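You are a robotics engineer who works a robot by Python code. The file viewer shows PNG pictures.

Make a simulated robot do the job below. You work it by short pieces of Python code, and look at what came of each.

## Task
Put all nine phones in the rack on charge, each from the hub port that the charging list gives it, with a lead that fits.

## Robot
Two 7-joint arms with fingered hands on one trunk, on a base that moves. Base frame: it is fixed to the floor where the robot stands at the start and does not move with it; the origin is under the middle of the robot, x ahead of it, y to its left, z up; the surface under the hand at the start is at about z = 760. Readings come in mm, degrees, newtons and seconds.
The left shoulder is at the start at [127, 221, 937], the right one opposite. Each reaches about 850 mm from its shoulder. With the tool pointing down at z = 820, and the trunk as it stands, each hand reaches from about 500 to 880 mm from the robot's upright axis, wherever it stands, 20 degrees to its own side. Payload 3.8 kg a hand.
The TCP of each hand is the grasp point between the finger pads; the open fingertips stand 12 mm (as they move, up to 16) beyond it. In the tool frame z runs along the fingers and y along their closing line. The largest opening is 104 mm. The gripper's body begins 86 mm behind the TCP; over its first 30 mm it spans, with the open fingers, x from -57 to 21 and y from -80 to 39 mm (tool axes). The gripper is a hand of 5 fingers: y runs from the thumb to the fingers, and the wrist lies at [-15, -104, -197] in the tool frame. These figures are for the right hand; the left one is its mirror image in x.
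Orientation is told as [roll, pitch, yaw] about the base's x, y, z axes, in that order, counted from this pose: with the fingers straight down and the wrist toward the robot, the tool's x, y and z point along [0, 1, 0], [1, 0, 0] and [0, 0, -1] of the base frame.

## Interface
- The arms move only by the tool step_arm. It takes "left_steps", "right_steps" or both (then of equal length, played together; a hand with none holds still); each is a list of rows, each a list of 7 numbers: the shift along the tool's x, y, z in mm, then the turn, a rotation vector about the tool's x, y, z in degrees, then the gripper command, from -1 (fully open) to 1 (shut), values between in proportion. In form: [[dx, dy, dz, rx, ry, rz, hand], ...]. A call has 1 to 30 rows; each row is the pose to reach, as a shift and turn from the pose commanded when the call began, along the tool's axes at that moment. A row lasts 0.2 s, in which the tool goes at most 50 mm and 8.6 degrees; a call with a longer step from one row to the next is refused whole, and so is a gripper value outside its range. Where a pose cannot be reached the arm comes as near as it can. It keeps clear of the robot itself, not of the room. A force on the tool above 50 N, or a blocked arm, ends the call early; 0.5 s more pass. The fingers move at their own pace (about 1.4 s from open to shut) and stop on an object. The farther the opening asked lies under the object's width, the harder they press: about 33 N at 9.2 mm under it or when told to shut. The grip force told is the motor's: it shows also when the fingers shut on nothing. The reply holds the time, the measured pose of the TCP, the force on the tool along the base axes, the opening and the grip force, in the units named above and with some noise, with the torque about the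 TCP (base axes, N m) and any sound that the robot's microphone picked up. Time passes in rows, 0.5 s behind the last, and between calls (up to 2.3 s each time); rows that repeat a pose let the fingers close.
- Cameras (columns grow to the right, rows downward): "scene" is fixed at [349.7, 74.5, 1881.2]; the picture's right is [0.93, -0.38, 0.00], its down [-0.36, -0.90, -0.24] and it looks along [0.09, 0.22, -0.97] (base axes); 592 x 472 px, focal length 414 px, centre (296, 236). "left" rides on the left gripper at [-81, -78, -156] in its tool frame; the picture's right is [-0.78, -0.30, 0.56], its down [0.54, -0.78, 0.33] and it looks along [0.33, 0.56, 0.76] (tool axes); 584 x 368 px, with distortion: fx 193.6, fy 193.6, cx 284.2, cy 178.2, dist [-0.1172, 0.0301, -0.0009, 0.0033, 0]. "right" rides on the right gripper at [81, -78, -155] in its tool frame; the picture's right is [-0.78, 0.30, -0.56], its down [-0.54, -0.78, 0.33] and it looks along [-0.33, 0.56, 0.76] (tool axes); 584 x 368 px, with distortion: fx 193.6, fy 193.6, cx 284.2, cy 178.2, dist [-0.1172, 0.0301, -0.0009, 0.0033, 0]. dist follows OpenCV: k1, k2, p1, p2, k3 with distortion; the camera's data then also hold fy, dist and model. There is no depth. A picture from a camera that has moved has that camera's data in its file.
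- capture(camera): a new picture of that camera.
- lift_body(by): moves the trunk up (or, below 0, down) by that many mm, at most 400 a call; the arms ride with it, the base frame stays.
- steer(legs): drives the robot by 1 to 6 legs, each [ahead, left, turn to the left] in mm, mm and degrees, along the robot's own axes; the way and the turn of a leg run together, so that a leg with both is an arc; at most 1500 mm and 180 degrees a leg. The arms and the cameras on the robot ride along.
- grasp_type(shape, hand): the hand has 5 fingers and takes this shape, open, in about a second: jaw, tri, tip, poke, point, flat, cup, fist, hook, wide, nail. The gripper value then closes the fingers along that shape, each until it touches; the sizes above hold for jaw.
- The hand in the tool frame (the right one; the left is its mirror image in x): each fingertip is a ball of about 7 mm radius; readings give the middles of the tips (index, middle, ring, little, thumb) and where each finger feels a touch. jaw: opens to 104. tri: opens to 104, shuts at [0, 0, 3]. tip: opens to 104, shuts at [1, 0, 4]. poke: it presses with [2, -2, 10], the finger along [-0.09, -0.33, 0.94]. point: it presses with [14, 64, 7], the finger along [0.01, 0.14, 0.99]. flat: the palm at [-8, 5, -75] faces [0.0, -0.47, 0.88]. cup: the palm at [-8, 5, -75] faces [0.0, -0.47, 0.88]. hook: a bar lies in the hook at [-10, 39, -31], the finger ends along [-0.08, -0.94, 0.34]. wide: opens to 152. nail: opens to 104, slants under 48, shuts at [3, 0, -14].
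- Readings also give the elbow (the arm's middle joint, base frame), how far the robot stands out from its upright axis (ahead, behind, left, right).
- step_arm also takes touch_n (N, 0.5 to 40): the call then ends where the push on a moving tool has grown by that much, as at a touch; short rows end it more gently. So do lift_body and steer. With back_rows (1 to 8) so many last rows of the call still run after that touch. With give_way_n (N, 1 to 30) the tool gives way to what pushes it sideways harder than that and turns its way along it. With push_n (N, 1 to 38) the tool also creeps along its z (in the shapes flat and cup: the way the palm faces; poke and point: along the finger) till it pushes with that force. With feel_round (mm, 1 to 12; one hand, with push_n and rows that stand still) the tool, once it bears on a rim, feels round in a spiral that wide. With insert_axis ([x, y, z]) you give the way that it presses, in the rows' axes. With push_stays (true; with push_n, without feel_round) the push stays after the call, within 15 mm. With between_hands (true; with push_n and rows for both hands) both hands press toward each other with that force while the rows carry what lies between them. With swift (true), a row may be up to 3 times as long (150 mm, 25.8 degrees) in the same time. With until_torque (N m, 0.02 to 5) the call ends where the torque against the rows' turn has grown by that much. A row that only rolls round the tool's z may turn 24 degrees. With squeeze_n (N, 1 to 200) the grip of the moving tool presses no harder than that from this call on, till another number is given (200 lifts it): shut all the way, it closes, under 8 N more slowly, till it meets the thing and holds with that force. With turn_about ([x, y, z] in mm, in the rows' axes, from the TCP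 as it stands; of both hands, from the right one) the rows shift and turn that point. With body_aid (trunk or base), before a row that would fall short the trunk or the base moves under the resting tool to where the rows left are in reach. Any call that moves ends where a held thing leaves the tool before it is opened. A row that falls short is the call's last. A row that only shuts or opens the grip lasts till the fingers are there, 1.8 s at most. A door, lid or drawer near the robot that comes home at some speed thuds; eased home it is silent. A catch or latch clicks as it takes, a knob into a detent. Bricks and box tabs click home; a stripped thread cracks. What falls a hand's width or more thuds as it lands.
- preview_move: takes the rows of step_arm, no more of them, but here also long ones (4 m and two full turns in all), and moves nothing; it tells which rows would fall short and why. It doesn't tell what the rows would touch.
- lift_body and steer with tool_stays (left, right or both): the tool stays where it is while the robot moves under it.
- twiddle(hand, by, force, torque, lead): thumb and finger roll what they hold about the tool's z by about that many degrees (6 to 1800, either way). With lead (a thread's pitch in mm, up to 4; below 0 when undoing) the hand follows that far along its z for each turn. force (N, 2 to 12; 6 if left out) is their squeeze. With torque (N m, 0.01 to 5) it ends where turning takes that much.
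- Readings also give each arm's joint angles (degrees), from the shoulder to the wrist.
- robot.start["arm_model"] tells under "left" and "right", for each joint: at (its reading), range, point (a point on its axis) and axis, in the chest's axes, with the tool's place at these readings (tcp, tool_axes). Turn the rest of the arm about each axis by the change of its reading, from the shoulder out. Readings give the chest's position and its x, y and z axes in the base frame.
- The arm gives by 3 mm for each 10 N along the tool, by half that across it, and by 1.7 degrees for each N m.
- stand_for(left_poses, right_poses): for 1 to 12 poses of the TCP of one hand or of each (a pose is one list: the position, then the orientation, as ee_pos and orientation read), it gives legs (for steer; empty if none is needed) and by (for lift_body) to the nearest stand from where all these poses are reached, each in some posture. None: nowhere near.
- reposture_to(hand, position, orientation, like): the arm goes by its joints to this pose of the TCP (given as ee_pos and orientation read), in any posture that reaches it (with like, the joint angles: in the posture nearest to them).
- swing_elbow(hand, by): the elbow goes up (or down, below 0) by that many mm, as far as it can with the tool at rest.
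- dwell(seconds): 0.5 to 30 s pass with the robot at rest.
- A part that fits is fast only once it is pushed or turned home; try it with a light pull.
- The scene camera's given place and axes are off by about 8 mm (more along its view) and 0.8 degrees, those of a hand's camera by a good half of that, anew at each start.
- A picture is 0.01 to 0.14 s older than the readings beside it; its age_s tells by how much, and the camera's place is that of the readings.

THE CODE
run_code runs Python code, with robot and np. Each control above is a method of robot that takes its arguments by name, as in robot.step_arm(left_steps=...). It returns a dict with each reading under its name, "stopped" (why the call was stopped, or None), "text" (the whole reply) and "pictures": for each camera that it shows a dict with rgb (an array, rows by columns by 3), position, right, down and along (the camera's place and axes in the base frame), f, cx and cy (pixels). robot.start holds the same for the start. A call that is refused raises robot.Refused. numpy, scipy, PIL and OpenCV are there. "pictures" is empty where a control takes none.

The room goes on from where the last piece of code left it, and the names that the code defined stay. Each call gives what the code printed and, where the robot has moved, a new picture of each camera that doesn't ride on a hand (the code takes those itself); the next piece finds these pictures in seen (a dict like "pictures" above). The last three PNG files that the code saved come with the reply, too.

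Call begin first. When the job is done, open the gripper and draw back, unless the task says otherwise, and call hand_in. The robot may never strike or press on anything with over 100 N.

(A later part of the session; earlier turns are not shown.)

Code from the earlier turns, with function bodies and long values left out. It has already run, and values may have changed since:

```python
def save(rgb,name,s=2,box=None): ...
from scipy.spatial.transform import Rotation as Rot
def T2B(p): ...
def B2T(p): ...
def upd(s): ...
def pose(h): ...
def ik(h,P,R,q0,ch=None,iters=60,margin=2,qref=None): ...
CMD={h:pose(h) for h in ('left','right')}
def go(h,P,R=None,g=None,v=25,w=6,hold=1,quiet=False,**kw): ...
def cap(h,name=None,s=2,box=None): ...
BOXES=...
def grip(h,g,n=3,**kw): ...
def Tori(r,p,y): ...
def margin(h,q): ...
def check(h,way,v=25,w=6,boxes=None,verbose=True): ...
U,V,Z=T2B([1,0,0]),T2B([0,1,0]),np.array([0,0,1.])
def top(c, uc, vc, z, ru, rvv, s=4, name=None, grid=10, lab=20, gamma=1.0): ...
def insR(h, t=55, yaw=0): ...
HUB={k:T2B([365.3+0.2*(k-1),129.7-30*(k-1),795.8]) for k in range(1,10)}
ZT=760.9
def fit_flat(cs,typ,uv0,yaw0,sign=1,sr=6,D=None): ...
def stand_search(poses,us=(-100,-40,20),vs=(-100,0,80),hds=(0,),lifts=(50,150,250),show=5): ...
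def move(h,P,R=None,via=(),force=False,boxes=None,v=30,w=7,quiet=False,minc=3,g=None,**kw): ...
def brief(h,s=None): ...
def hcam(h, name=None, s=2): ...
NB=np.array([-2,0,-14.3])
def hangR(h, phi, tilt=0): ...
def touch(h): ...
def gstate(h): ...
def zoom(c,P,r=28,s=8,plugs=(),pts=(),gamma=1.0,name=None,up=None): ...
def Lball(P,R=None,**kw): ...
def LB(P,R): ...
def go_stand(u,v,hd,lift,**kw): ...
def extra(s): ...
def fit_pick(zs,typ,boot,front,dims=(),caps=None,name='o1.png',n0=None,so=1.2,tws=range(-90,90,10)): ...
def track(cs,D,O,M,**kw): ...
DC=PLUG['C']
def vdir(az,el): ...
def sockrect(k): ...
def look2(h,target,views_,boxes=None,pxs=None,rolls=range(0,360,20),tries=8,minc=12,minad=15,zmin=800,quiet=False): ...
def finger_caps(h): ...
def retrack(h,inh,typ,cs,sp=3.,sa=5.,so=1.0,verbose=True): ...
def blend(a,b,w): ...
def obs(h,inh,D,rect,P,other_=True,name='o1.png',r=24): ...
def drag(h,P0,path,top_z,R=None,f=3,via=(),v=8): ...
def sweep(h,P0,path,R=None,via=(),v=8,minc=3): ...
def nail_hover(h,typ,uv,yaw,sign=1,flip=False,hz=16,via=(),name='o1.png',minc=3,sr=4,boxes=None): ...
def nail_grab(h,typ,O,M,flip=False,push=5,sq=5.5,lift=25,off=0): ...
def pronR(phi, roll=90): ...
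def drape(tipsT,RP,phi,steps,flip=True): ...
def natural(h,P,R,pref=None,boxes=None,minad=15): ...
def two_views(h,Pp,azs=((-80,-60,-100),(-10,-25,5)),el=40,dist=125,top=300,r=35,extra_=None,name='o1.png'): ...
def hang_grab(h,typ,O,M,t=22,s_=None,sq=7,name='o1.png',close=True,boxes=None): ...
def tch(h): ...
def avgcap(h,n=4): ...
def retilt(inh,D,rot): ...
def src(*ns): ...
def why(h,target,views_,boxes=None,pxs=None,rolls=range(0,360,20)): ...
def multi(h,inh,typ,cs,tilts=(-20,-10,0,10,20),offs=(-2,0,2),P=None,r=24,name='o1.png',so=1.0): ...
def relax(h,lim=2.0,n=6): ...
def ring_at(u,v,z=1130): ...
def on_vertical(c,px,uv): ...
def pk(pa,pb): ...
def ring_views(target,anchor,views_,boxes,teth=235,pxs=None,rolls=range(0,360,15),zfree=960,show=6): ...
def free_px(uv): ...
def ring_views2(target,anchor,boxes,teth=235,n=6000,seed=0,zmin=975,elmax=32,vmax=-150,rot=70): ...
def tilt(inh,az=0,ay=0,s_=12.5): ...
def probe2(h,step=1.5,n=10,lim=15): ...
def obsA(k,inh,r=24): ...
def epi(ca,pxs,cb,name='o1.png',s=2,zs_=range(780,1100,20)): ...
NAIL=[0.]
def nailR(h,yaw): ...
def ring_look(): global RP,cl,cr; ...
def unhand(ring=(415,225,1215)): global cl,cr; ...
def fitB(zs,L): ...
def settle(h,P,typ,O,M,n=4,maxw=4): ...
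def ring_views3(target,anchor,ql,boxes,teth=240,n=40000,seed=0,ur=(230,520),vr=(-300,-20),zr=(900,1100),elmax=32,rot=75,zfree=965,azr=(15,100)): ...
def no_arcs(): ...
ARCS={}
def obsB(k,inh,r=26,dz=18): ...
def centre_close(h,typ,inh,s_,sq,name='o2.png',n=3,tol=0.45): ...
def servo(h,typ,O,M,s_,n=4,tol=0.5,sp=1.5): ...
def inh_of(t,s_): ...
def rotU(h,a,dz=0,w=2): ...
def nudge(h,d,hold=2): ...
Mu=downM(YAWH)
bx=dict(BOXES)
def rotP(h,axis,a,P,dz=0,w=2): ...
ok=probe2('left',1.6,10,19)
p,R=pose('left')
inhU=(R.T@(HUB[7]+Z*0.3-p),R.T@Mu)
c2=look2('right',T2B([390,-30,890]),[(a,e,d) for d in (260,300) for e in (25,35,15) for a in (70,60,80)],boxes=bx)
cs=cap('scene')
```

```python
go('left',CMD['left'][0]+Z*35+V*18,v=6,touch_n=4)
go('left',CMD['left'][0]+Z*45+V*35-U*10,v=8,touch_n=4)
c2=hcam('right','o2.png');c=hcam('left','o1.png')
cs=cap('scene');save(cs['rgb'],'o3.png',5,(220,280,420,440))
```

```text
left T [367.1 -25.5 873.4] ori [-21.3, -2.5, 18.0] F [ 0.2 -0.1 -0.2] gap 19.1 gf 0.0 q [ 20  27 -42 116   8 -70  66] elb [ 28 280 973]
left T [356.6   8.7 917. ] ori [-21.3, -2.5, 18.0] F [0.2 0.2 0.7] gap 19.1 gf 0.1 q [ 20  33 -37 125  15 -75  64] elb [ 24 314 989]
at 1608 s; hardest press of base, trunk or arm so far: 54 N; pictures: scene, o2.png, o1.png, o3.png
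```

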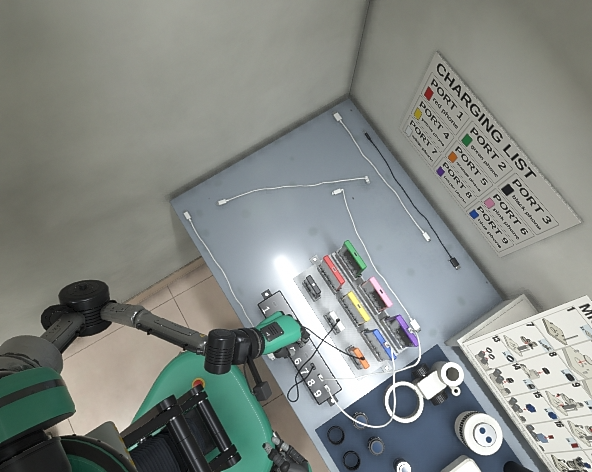

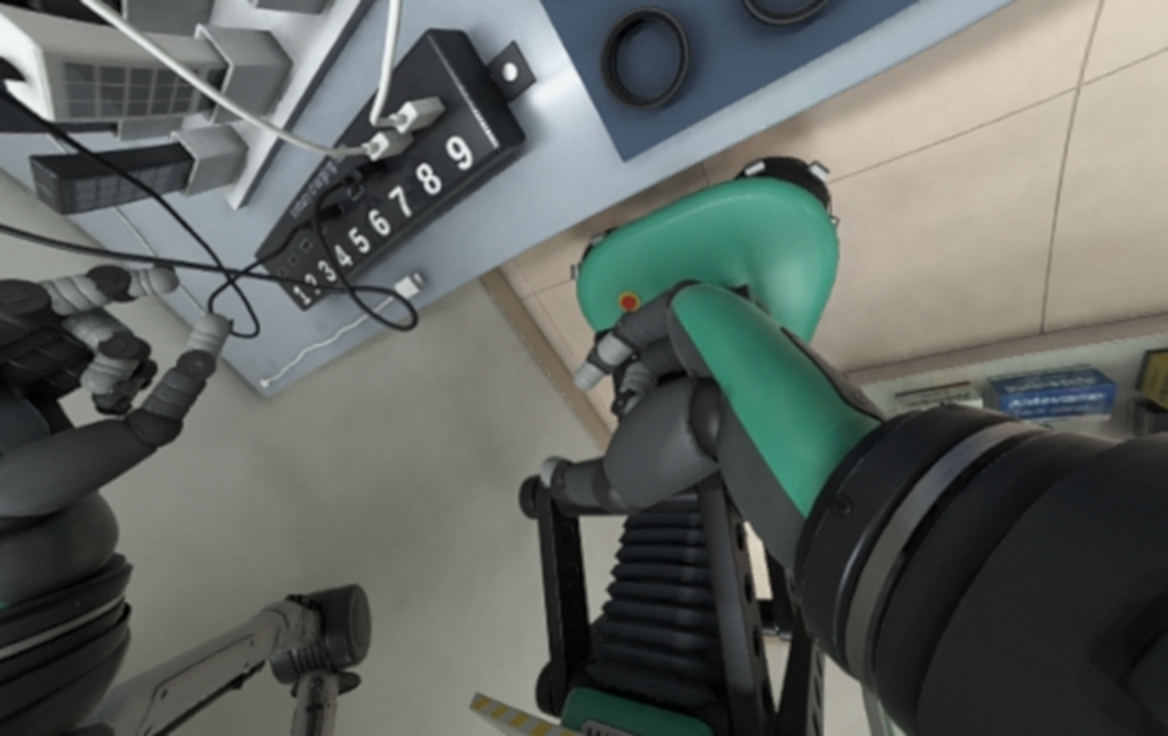

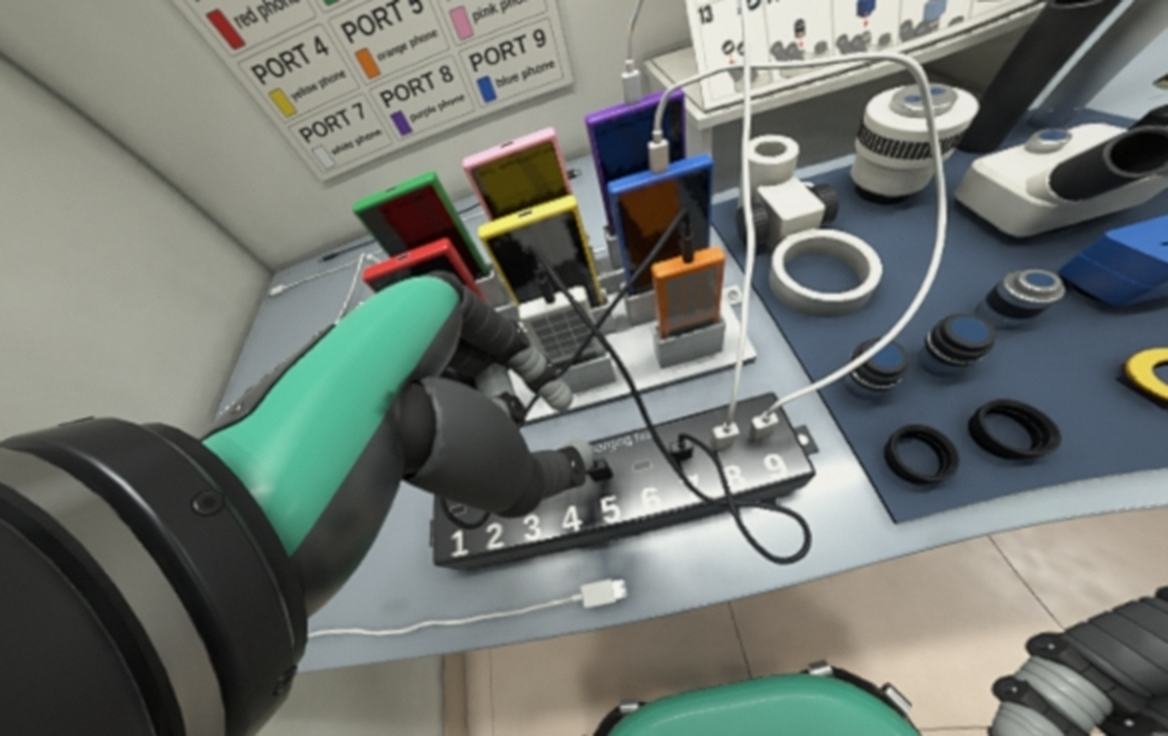

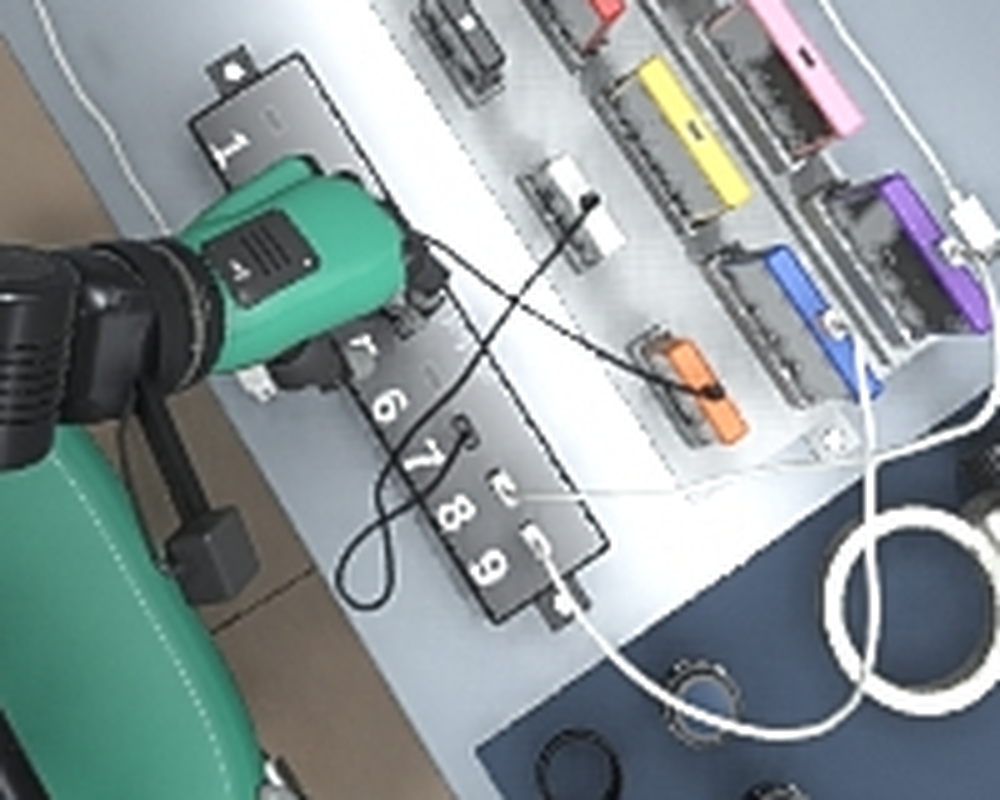

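```python
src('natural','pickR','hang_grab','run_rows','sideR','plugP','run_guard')
ARCS['loop7']=([280,-125,840],[470,20,945])
bx=dict(BOXES);bx.update(ARCS)
move('left',T2B([370,150,1030]),CMD['left'][1],via=[(CMD['left'][0]+Z*50+V*30,CMD['left'][1])])
RP=hangR('right',60)
print(check('right',[(T2B([200,-200,1050]),CMD['right'][1]),(T2B([300,-200,1180]),RP)],boxes=bx))
```

```text
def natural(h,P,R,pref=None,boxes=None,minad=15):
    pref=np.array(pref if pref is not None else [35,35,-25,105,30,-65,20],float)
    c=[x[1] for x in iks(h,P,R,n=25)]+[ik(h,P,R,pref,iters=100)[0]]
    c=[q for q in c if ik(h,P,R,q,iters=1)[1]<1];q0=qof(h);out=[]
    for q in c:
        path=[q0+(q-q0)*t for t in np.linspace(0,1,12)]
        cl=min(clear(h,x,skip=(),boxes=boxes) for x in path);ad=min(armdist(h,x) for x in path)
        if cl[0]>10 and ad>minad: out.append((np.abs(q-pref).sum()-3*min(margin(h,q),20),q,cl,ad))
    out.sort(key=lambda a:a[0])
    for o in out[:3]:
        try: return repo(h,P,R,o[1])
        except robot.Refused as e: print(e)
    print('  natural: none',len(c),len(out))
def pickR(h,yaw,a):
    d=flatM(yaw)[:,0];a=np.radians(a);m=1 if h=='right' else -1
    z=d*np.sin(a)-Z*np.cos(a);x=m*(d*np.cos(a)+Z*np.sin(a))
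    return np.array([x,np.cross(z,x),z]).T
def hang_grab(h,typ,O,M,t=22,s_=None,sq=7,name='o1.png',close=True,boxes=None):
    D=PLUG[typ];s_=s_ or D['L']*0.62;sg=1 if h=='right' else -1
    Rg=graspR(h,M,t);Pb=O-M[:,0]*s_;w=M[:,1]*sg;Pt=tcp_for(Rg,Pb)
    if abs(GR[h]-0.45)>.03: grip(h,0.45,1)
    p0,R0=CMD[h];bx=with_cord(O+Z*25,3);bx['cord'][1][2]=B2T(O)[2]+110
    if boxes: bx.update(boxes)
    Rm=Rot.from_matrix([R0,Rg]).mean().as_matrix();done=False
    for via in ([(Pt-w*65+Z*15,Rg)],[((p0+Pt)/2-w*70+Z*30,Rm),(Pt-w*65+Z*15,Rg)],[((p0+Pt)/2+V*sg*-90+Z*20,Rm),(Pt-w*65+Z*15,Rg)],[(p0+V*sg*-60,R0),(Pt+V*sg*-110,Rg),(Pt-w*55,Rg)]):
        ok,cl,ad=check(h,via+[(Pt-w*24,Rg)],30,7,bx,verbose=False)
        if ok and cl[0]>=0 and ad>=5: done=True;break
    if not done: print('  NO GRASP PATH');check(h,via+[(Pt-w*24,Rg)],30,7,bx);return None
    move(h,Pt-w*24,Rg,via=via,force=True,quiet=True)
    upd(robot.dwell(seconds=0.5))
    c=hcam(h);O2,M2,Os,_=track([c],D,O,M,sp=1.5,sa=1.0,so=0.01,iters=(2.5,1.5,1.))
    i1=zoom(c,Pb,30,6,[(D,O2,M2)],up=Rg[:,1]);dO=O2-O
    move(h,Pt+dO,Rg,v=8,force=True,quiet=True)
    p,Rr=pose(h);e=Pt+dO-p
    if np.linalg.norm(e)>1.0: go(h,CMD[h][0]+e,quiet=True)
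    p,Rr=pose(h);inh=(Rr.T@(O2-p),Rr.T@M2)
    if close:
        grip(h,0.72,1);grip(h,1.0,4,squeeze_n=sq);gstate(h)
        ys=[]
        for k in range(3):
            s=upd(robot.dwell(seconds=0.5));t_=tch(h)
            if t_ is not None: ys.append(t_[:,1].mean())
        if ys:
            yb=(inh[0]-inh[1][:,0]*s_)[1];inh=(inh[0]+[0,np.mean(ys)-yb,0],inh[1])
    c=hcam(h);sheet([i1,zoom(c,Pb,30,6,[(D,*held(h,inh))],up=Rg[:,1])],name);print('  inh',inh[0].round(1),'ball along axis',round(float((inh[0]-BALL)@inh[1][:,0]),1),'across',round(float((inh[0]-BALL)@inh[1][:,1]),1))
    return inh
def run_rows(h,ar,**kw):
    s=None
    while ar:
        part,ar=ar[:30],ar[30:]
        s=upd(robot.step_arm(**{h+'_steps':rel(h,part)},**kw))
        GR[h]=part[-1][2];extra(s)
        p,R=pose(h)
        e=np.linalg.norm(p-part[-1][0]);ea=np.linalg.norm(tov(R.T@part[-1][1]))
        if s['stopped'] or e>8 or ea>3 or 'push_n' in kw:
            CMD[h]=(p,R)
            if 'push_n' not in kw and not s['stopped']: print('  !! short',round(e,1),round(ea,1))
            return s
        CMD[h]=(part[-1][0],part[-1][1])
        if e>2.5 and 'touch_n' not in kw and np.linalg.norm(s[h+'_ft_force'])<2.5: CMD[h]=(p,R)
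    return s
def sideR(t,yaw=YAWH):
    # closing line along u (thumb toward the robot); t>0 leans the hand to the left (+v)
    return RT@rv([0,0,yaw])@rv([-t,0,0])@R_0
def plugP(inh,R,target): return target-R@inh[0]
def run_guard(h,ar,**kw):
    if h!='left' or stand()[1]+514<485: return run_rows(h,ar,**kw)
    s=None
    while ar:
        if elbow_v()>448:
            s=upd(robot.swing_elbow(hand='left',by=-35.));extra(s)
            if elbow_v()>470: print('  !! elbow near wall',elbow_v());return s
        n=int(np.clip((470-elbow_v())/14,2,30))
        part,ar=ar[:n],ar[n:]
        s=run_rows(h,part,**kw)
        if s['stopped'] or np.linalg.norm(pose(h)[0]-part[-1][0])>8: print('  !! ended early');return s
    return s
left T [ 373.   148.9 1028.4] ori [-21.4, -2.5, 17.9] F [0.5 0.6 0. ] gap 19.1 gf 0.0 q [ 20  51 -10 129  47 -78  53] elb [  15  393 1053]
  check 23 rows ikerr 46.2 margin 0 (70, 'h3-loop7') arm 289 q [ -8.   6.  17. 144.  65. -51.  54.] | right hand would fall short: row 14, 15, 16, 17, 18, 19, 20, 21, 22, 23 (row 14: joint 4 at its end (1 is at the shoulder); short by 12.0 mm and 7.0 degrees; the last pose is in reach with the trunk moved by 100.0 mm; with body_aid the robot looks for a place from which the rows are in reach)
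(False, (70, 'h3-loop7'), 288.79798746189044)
at 1609 s; hardest press of base, trunk or arm so far: 54 N; pictures: scene
```

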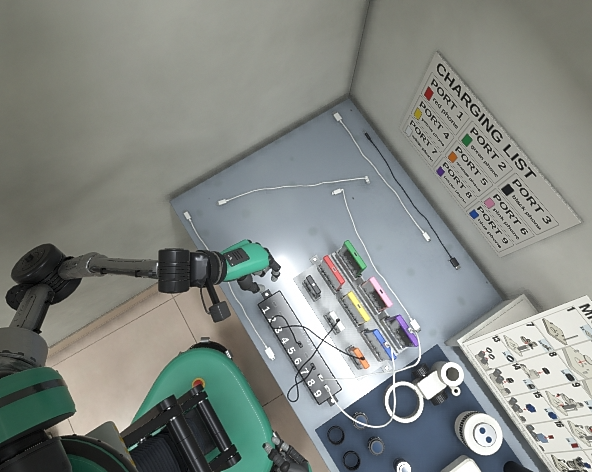

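```python
for via in ([(T2B([230,-170,1000]),CMD['right'][1])],[(T2B([240,-150,960]),CMD['right'][1]),(T2B([290,-140,1080]),Rot.from_matrix([CMD['right'][1],RP]).mean().as_matrix())]):
    r=check('right',via+[(T2B([380,-100,1200]),RP)],boxes=bx)
    if r[0] and r[1][0]>10: move('right',T2B([380,-100,1200]),RP,via=via,boxes=bx);break
cs=cap('scene');save(cs['rgb'],'o3.png',3,(160,90,480,440))
NAIL[0]=0
for uv,yaw in (((285,473),90),((385,452),180),((676,308),180)):
    R=nailR('left',yaw+180);P=T2B([uv[0],uv[1],ZT+8])-R@NB
    print(uv);stand_search([('left',P,R),('left',P+Z*60,R)],us=(-125,-98,-40),vs=(-53,),lifts=(0,50,150,250),show=3)
```

```text
check 21 rows ikerr 5.8 margin 0 (65, 'h3-loop7') arm 194 q [ 16.  29. -21. 141.   6. -50. 117.] | right hand would fall short: row 16, 17, 18, 19 (row 16: joint 4 at its end (1 is at the shoulder); short by 16.0 mm and 6.0 degrees; another posture of the arm reaches the last pose; with body_aid the robot looks for a place from which the rows are in reach)
  check 20 rows ikerr 11.3 margin 0 (57, 'h3-loop7') arm 194 q [ 12.  17. -17. 141.   9. -52. 103.] | right hand would fall short: row 12, 13, 14, 15, 16, 17, 18, 19, 20 (row 12: joint 4 at its end (1 is at the shoulder); short by 5.0 mm and 2.0 degrees; another posture of the arm reaches the last pose; with body_aid the robot looks for a place from which the rows are in reach)
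(285, 473)
  stand (-125, -53, 0, 0) 5 [([-15, 47, 68, 120, 76, -81, -11], (5, 'wrist-lwall')), ([-8, 52, 71, 118, 78, -91, -8], (5, 'wrist-lwall'))]
  stand (-125, -53, 0, 50) 5 [([-22, 46, 58, 116, 72, -70, -12], (5, 'wrist-lwall')), ([-15, 49, 63, 117, 74, -81, -10], (5, 'wrist-lwall'))]
  stand (-125, -53, 0, 150) 5 [([-30, 54, 35, 102, 69, -46, -12], (5, 'wrist-lwall')), ([-28, 53, 43, 107, 69, -58, -11], (5, 'wrist-lwall'))]
(385, 452)
  stand (-125, -53, 0, 250) 22 [([29, 28, -13, 61, -9, -83, 91], (22, 'thumb-table')), ([40, 49, -44, 71, 21, -90, 105], (55, 'h2-lwall'))]
  stand (-98, -53, 0, 250) 22 [([22, 31, -10, 69, -8, -86, 91], (22, 'thumb-table')), ([22, 17, 10, 79, -26, -90, 73], (55, 'h2-lwall'))]
  stand (-40, -53, 0, 250) 22 [([8, 34, -5, 85, -6, -89, 93], (22, 'thumb-table')), ([24, 64, -40, 94, 27, -92, 115], (55, 'h2-lwall'))]
(676, 308)
  stand (-40, -53, 0, 0) 12 [([124, 32, -108, 57, 67, -100, 112], (22, 'thumb-table')), ([131, 30, -110, 55, 70, -103, 108], (40, 'wrist-row3'))]
  stand (-40, -53, 0, 50) 8 [([89, 20, -48, 44, 11, -105, 95], (16, 'fore-row3')), ([86, 6, -7, 46, -33, -107, 76], (11, 'fore-row3'))]
  stand (-125, -53, 0, 0) -99 [None]
at 1609 s; hardest press of base, trunk or arm so far: 54 N; pictures: scene, o3.png
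```

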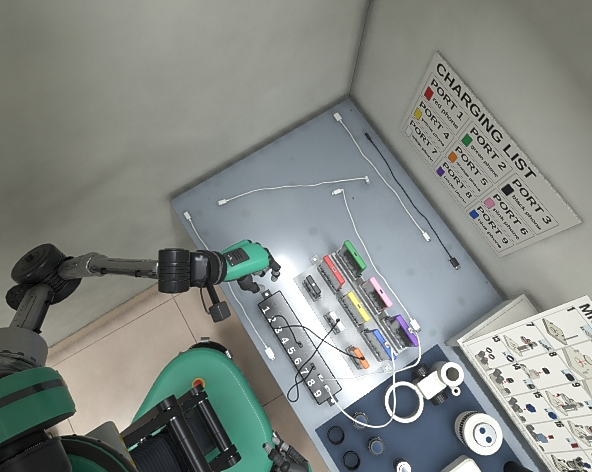

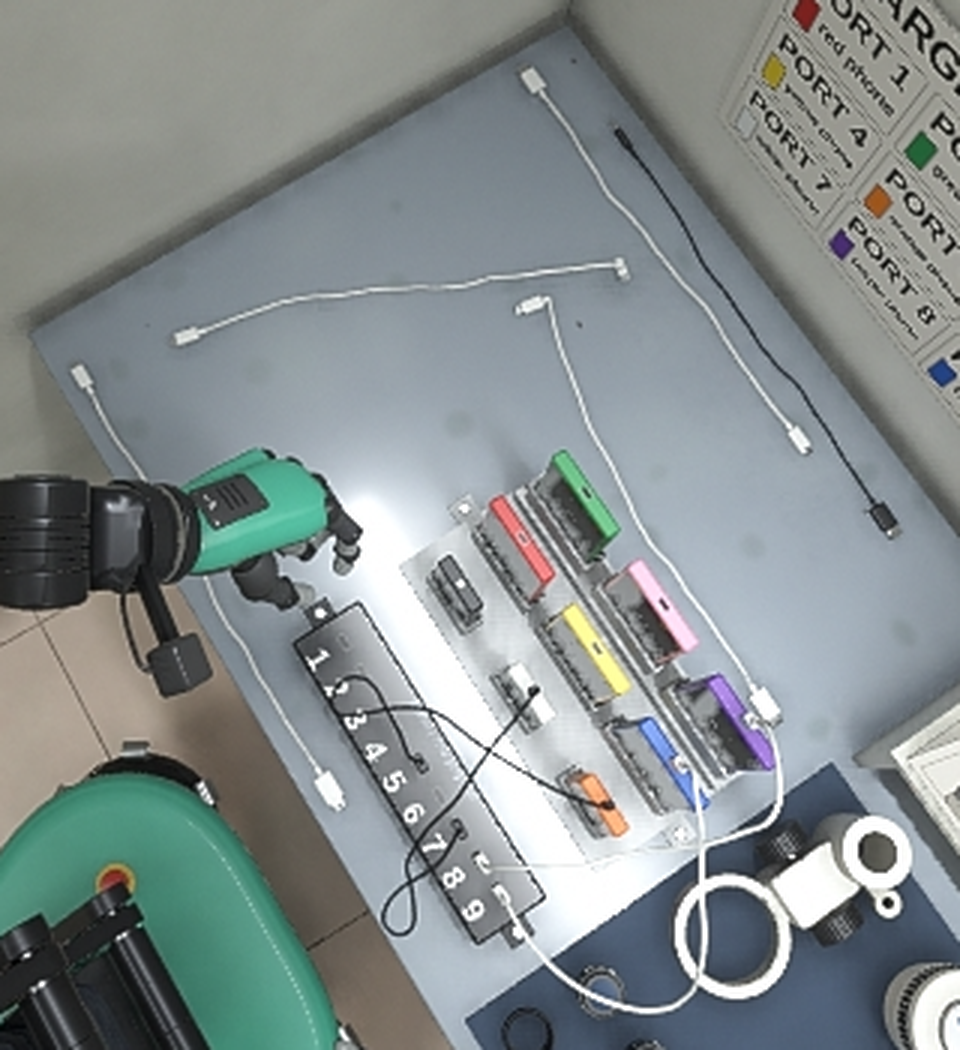

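```python
move('right',T2B([230,-190,990]),CMD['right'][1],boxes=bx)
PR0=[10,35,-30,120,-10,-20,135]
for P in ([400,-100,1200],[420,-60,1200]):
    q,e=ik('right',T2B(P),RP,np.array(PR0,float),iters=100);print(P,q.round(),e,margin('right',q))
natural('right',T2B([410,-80,1200]),RP,pref=PR0,boxes=bx);brief('right')
c=look2('left',T2B([385,452,ZT]),[(a,e,d) for d in (220,260) for e in (60,70,50) for a in (60,45,75,90)],boxes=bx)
if c is not None: top(c,385,440,ZT+3,80,90,s=5,name='o1.png');save(c['rgb'],'o2.png')
```

```text
right T [ 230.1 -189.5  989.8] ori [44.5, 75.8, -17.0] F [-0.1  0.4 -0.4] gap 40.6 gf 0.0 q [  6  64 -11 124 103 -78 101] elb [ -32 -535 1093]
[400, -100, 1200] [ 26.  41. -29. 137.   3. -48. 133.] 0.0003593072956626653 7.129329137180434
[420, -60, 1200] [ 32.  31. -35. 131.  -1. -50. 131.] 0.000273500525468872 13.303338944710504
right T [ 411.1  -79.9 1200.1] ori [89.9, -0.2, -19.7] F [-0.4  0.6  0.8] gap 40.6 gf 0.1 q [ 39  46 -43 134  -3 -50 147] elb [  82 -470 1060]
right T [ 411.1  -79.9 1200.1] ori [89.9, -0.2, -19.7] F [-0.4  0.6  0.8] gap 40.6 gf 0.1 q [ 39  46 -43 134  -3 -50 147] elb [  82 -470 1060]
left T [439.1 467.3 853.2] ori [13.4, -16.2, 9.0] F [-0.2  0.4  0. ] gap 19.0 gf 0.2 q [  3  59  -7  86  39 -29  10] elb [ -42  415 1072]
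   view (60, 60, 220, (370, 280))
at 1617 s; hardest press of base, trunk or arm so far: 54 N; pictures: scene, o1.png, o2.png
```

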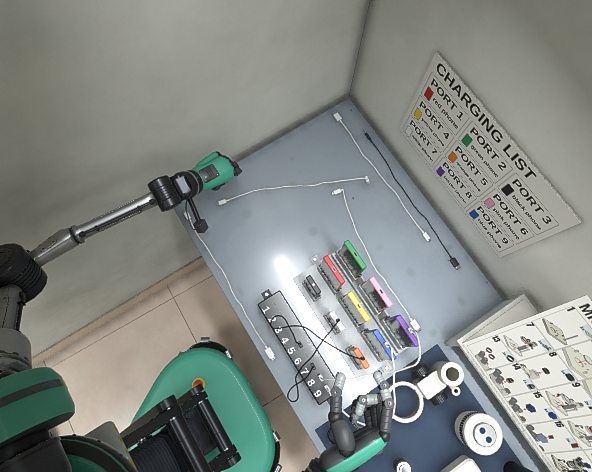

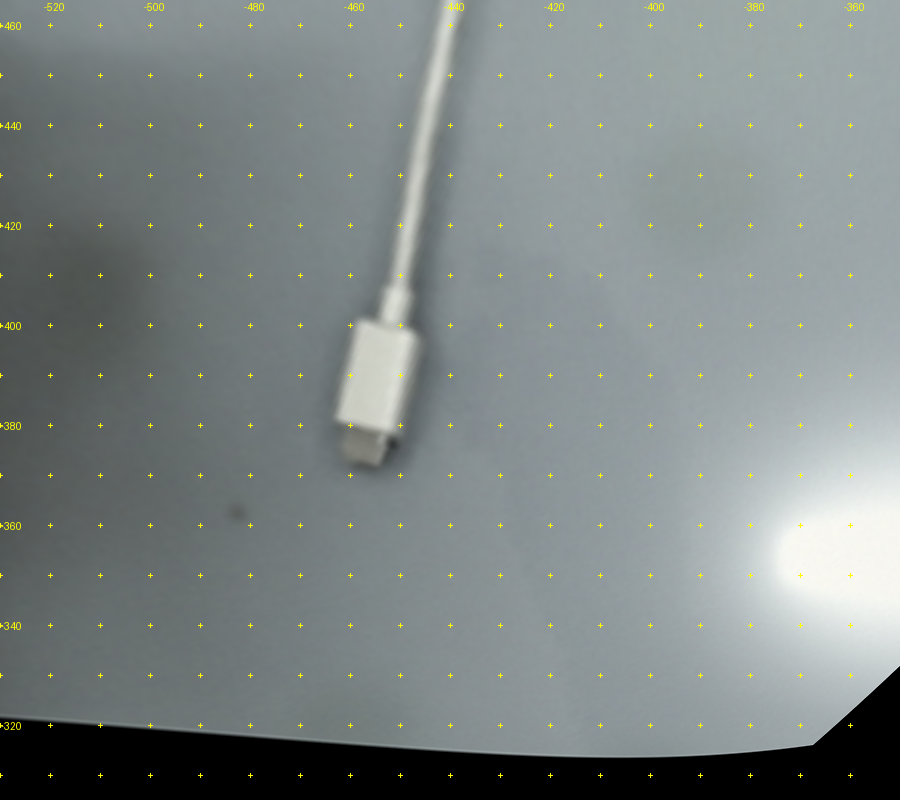

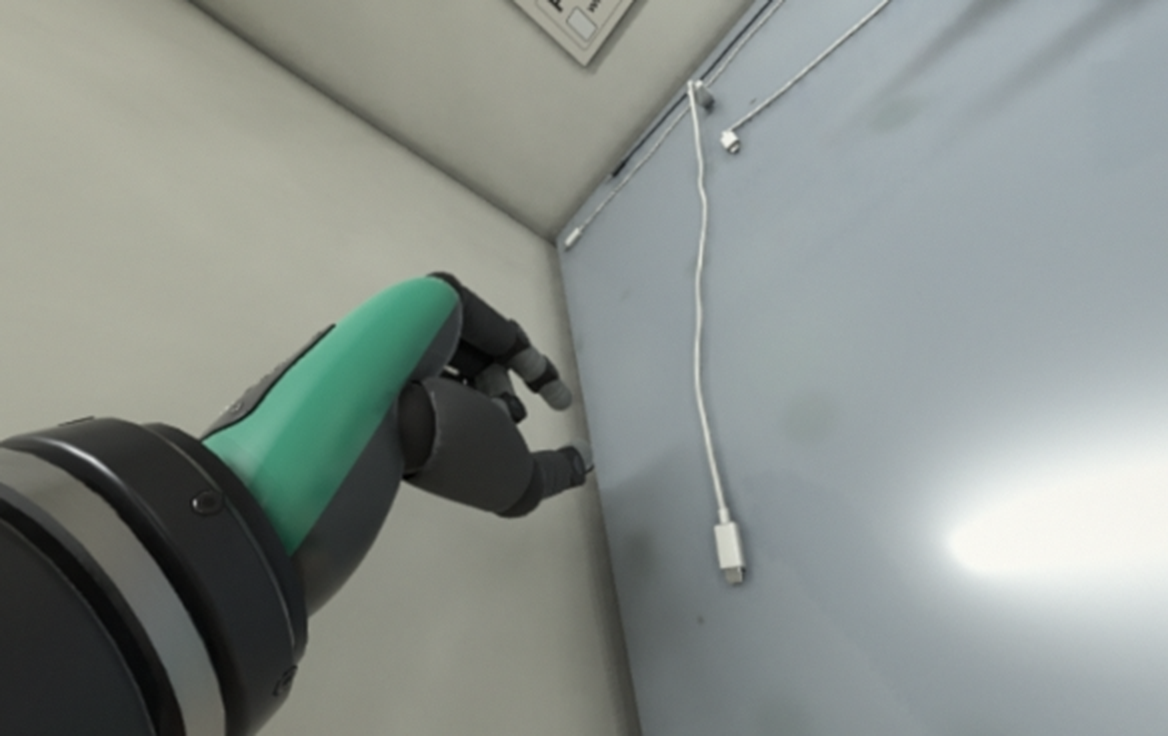

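```python
O,M=fit_flat([c],'C',(389,454),168)
move('left',T2B([420,420,880]),CMD['left'][1])
O,M=nail_hover('left','C',B2T(O-M[:,0]*DC['L']/2)[:2],168,flip=True)
brief('left')
```

```text
fit C centre [389.3 454. ] yaw 168.9 score 4.34
left T [421.  421.8 879. ] ori [13.8, -15.9, 9.0] F [-1.   0.7  0.5] gap 19.0 gf 0.0 q [ -5  58   0 100  30 -38  18] elb [ -60  418 1071]
left T [376.3 443.2 770.4] ori [0.1, -3.2, 88.7] F [-0.7  0.6 -0.3] gap 23.0 gf 0.1 q [ 14  24   2  81 -15 -82  74] elb [ 10 290 971]
  fit C centre [391.1 451.9] yaw 166.6 score 4.24
left T [376.3 443.2 770.4] ori [0.1, -3.2, 88.7] F [-0.7  0.6 -0.3] gap 23.0 gf 0.1 q [ 14  24   2  81 -15 -82  74] elb [ 10 290 971]
at 1625 s; hardest press of base, trunk or arm so far: 54 N; pictures: scene, o1.png
```

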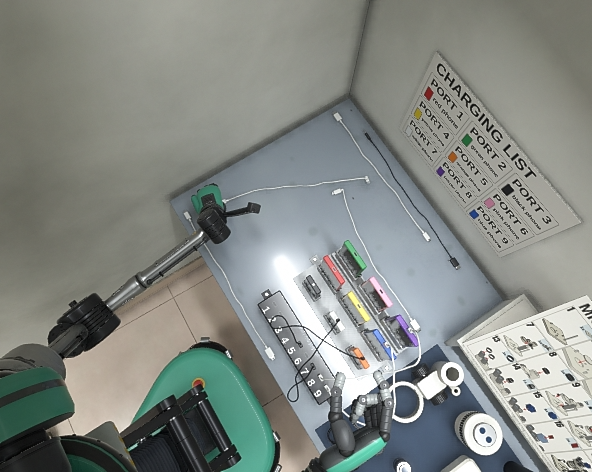

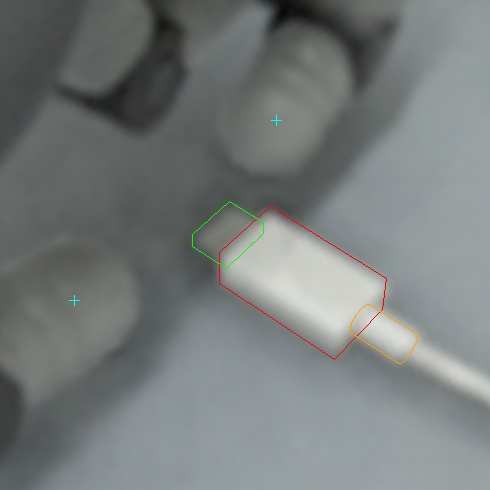

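```python
ok=nail_grab('left','C',O,M,flip=True)
c=hcam('left');p,R=pose('left');zoom(c,p+R@NB,35,7,name='o1.png')
def LB(P,R): return (T2B(P)-R@NB,R)
way=[LB([400,445,850],CMD['left'][1]),LB([460,400,950],Tori(0,-5,40)),LB([570,340,1070],Tori(0,-20,0)),LB([680,320,1170],insR('left',40,50)),LB([700,310,1260],pronR(10))]
print(ok,check('left',way,boxes=bx))
```

```text
left t 1631.2 gap 7.6 gf 4.9 tips [[-3.8, 9.1, -13.4], [-2.7, -12.8, -16.2]] left_touch: [[-3.8, 5.2, -10.0], -, -, -, [-3.5, -7.5, -11.8]]
   left t 1633.3 gap 6.1 gf 3.9 tips [[-3.8, 9.1, -13.4], [-3.3, -12.9, -14.5]] left_touch: [[-2.5, 4.0, -11.4], -, -, -, [-2.2, -8.5, -9.3]]
  check 39 rows ikerr 0.4 margin 9 (52, 'h2-lwall') arm 288 q [  80.   25.  -10.   34.   86.  -47. -152.] | every row is in reach
True (True, (52, 'h2-lwall'), 288.4750740542501)
at 1633 s; hardest press of base, trunk or arm so far: 54 N; pictures: scene, o1.png
```

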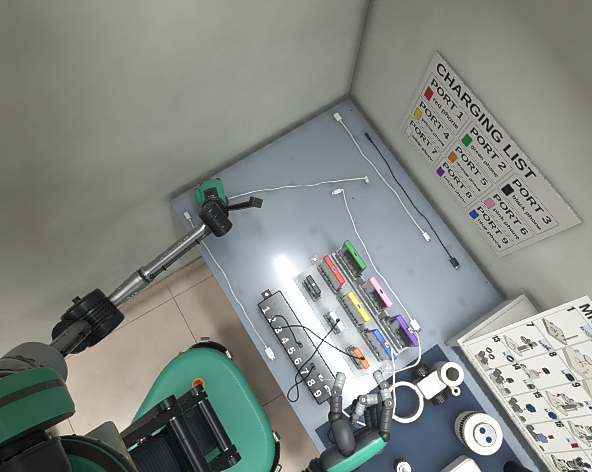

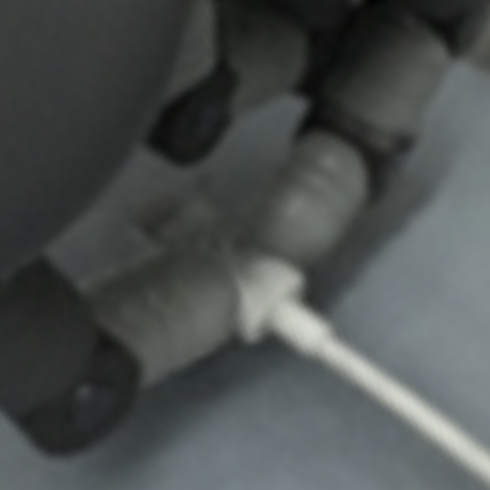

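```python
move('left',*way[2],via=way[:2],v=20,w=6,boxes=bx);gstate('left')
c=hcam('left','o1.png')
move('left',*way[4],via=way[3:4],v=16,w=6,boxes=bx);gstate('left')
upd(robot.dwell(seconds=1));c=hcam('left','o2.png');cr=hcam('right','o3.png')
```

```text
left T [ 577.8  344.4 1058.3] ori [0.0, -20.0, 10.7] F [ 0.1 -0.5  0. ] gap 5.5 gf 3.2 q [ 45  34  -5  80  36 -63  -2] elb [ 116  329 1064]
   left t 1637.7 gap 5.5 gf 3.2 tips [[-4.3, 9.4, -12.9], [-3.3, -12.9, -14.5]] left_touch: [[-4.0, 3.6, -10.2], -, -, -, [-3.8, -8.3, -8.9]]
left T [ 711.5  311.2 1261.5] ori [89.8, -0.1, -70.1] F [-0.1  0.8 -0.6] gap 5.5 gf 2.9 q [  79   25   -9   36   85  -48 -150] elb [ 199  285 1187]
   left t 1643.4 gap 5.5 gf 2.9 tips [[-4.3, 9.4, -12.9], [-3.3, -12.9, -14.5]] left_touch: [[-2.4, 3.7, -10.5], -, -, -, [-2.9, -7.7, -7.5]]
at 1644 s; hardest press of base, trunk or arm so far: 54 N; pictures: scene, o1.png, o2.png, o3.png
```

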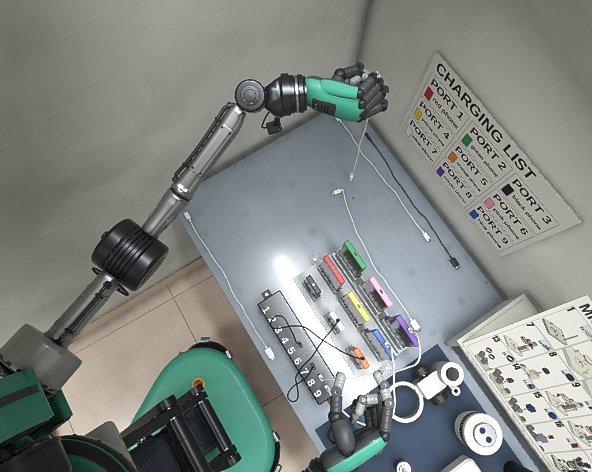

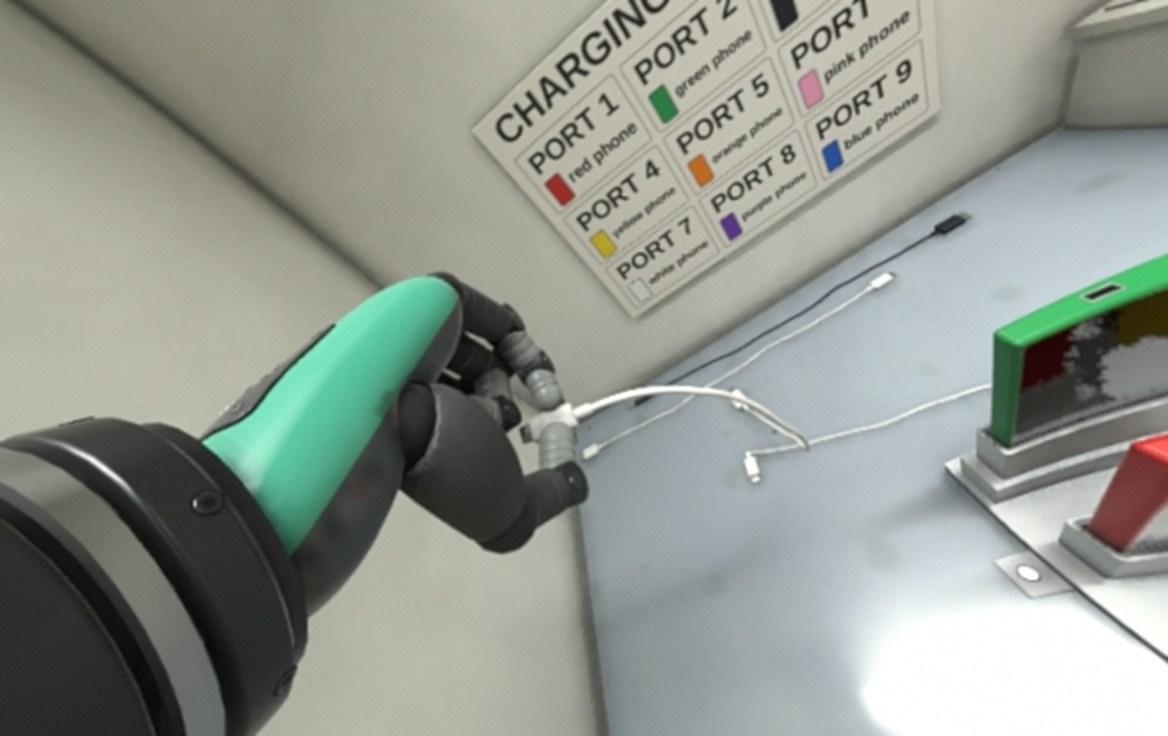

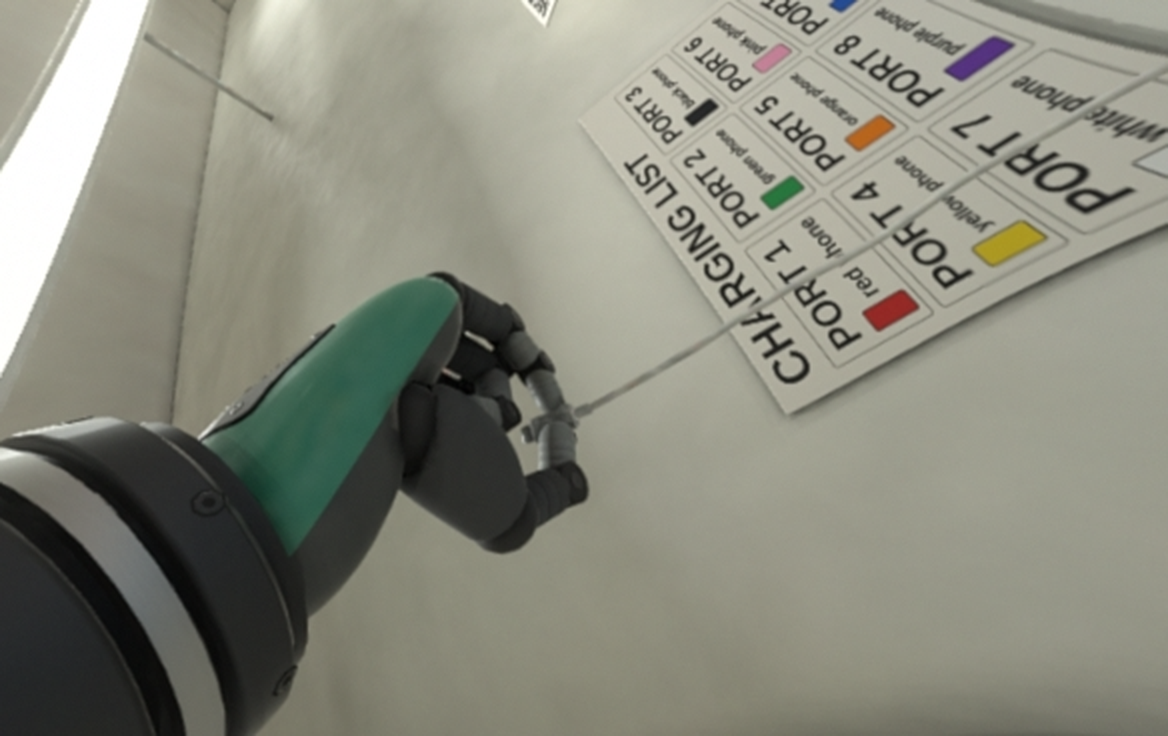

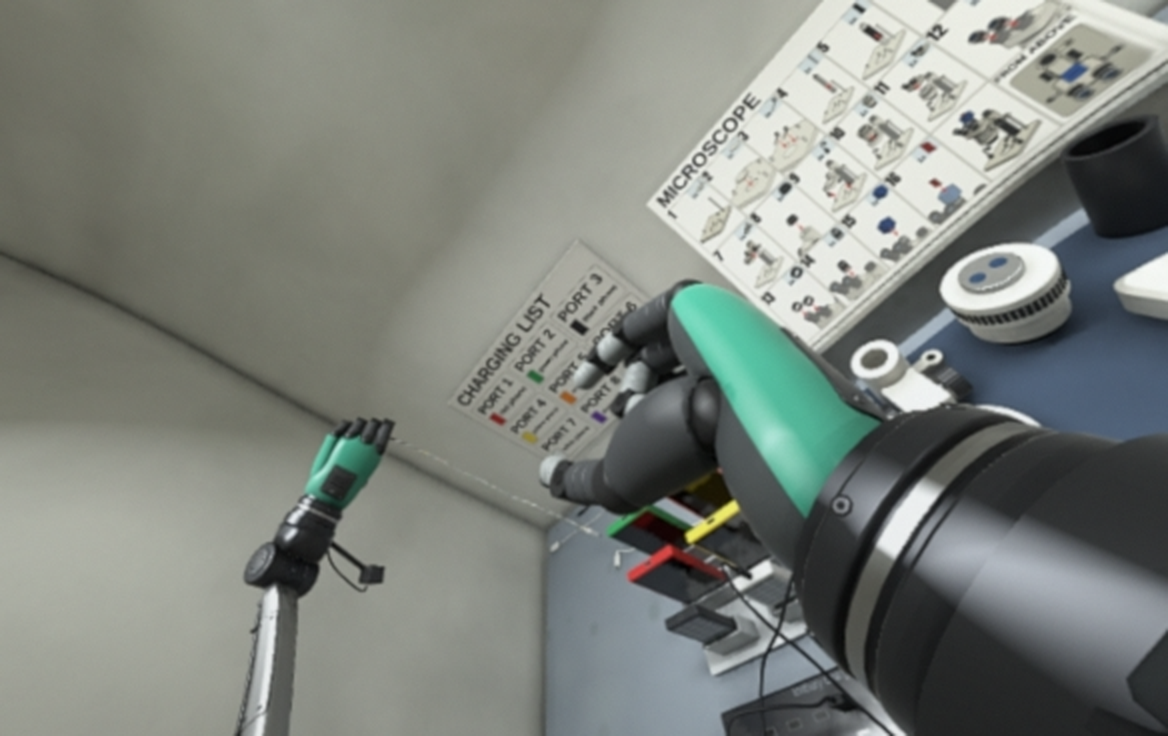

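```python
Lball([490,250,1290],pronR(10),v=12);gstate('left')
ring_look();save(cr['rgb'],'o2.png')
```

```text
left T [ 504.8  250.4 1290.7] ori [90.2, 0.2, -69.3] F [-0.8  0.  -0.5] gap 5.8 gf 3.3 q [ 37  48   1 112  68 -47 -94] elb [  69  386 1079]
   left t 1648.7 gap 5.8 gf 3.3 tips [[-4.3, 9.4, -12.9], [-3.3, -12.9, -14.5]] left_touch: [[-2.4, 4.1, -10.5], -, -, -, [-1.6, -8.1, -7.2]]
right T [ 445.8  172.6 1130.3] ori [89.9, -0.2, -19.7] F [ 0.6 -0.1  1. ] gap 69.1 gf 0.0 q [ 46  -2 -62  92 -34 -52 153] elb [ 139 -239 1022]
at 1655 s; hardest press of base, trunk or arm so far: 54 N; pictures: scene, o1.png, o2.png
```

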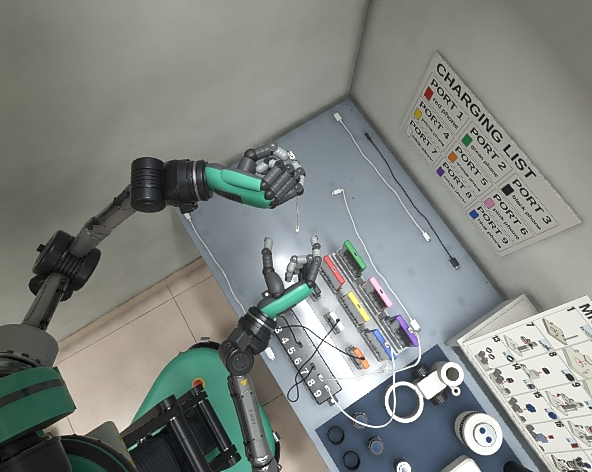

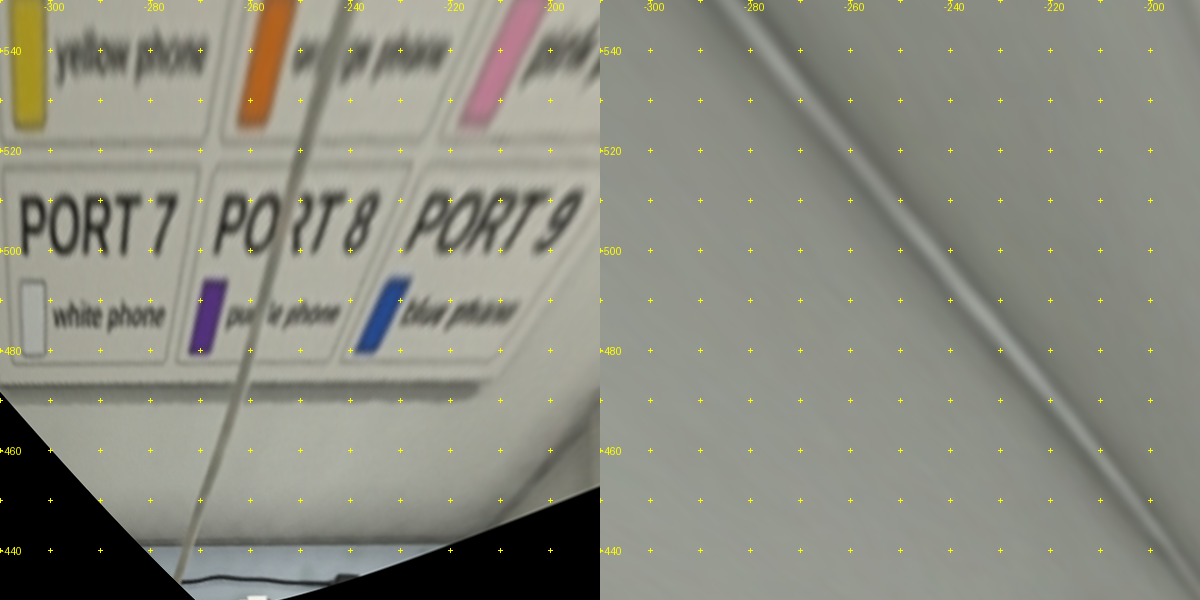

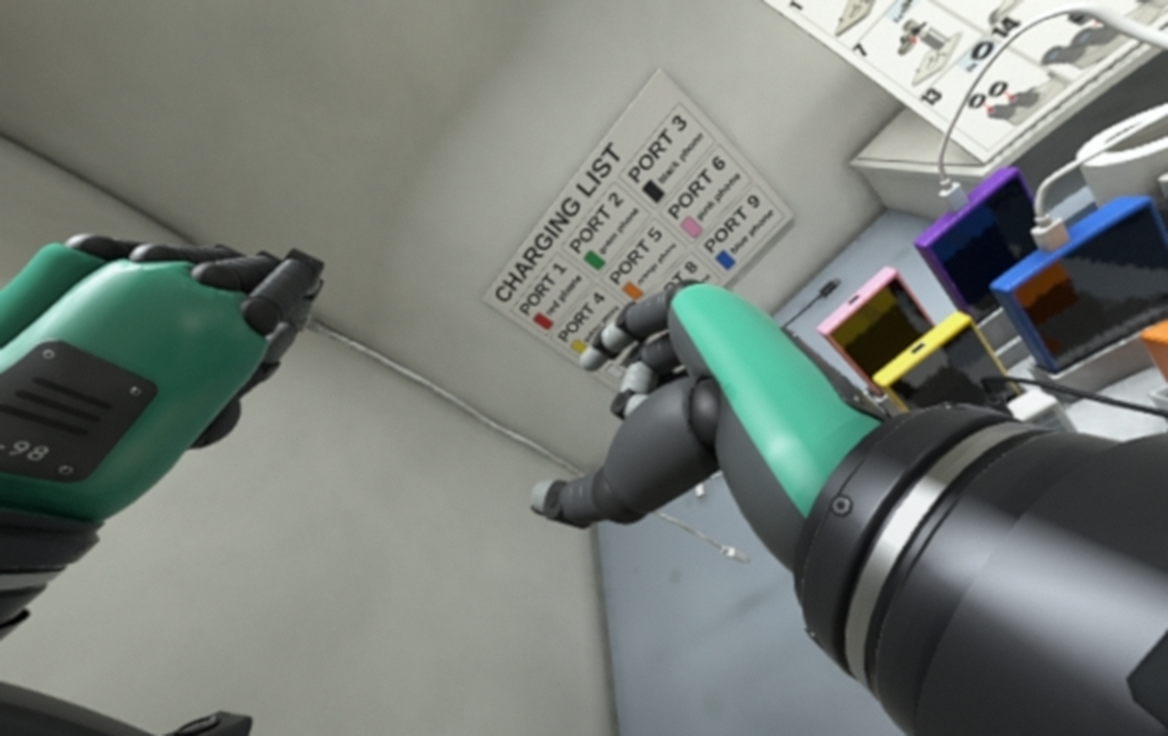

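```python
ring_at(510,252);cr=hcam('right','o2.png')
```

```text
right T [ 518.5  267.2 1128.6] ori [89.9, -0.1, -19.7] F [-0.3 -0.3  0.2] gap 69.1 gf 0.0 q [ 64 -23 -68  48 -38 -41 173] elb [ 163 -137 1110]
   right t 1661.6 gap 0.1 gf 3.3 tips [[2.9, 0.7, 3.3], [-0.1, -10.0, 3.9]] None
at 1662 s; hardest press of base, trunk or arm so far: 54 N; pictures: scene, o1.png, o2.png
```

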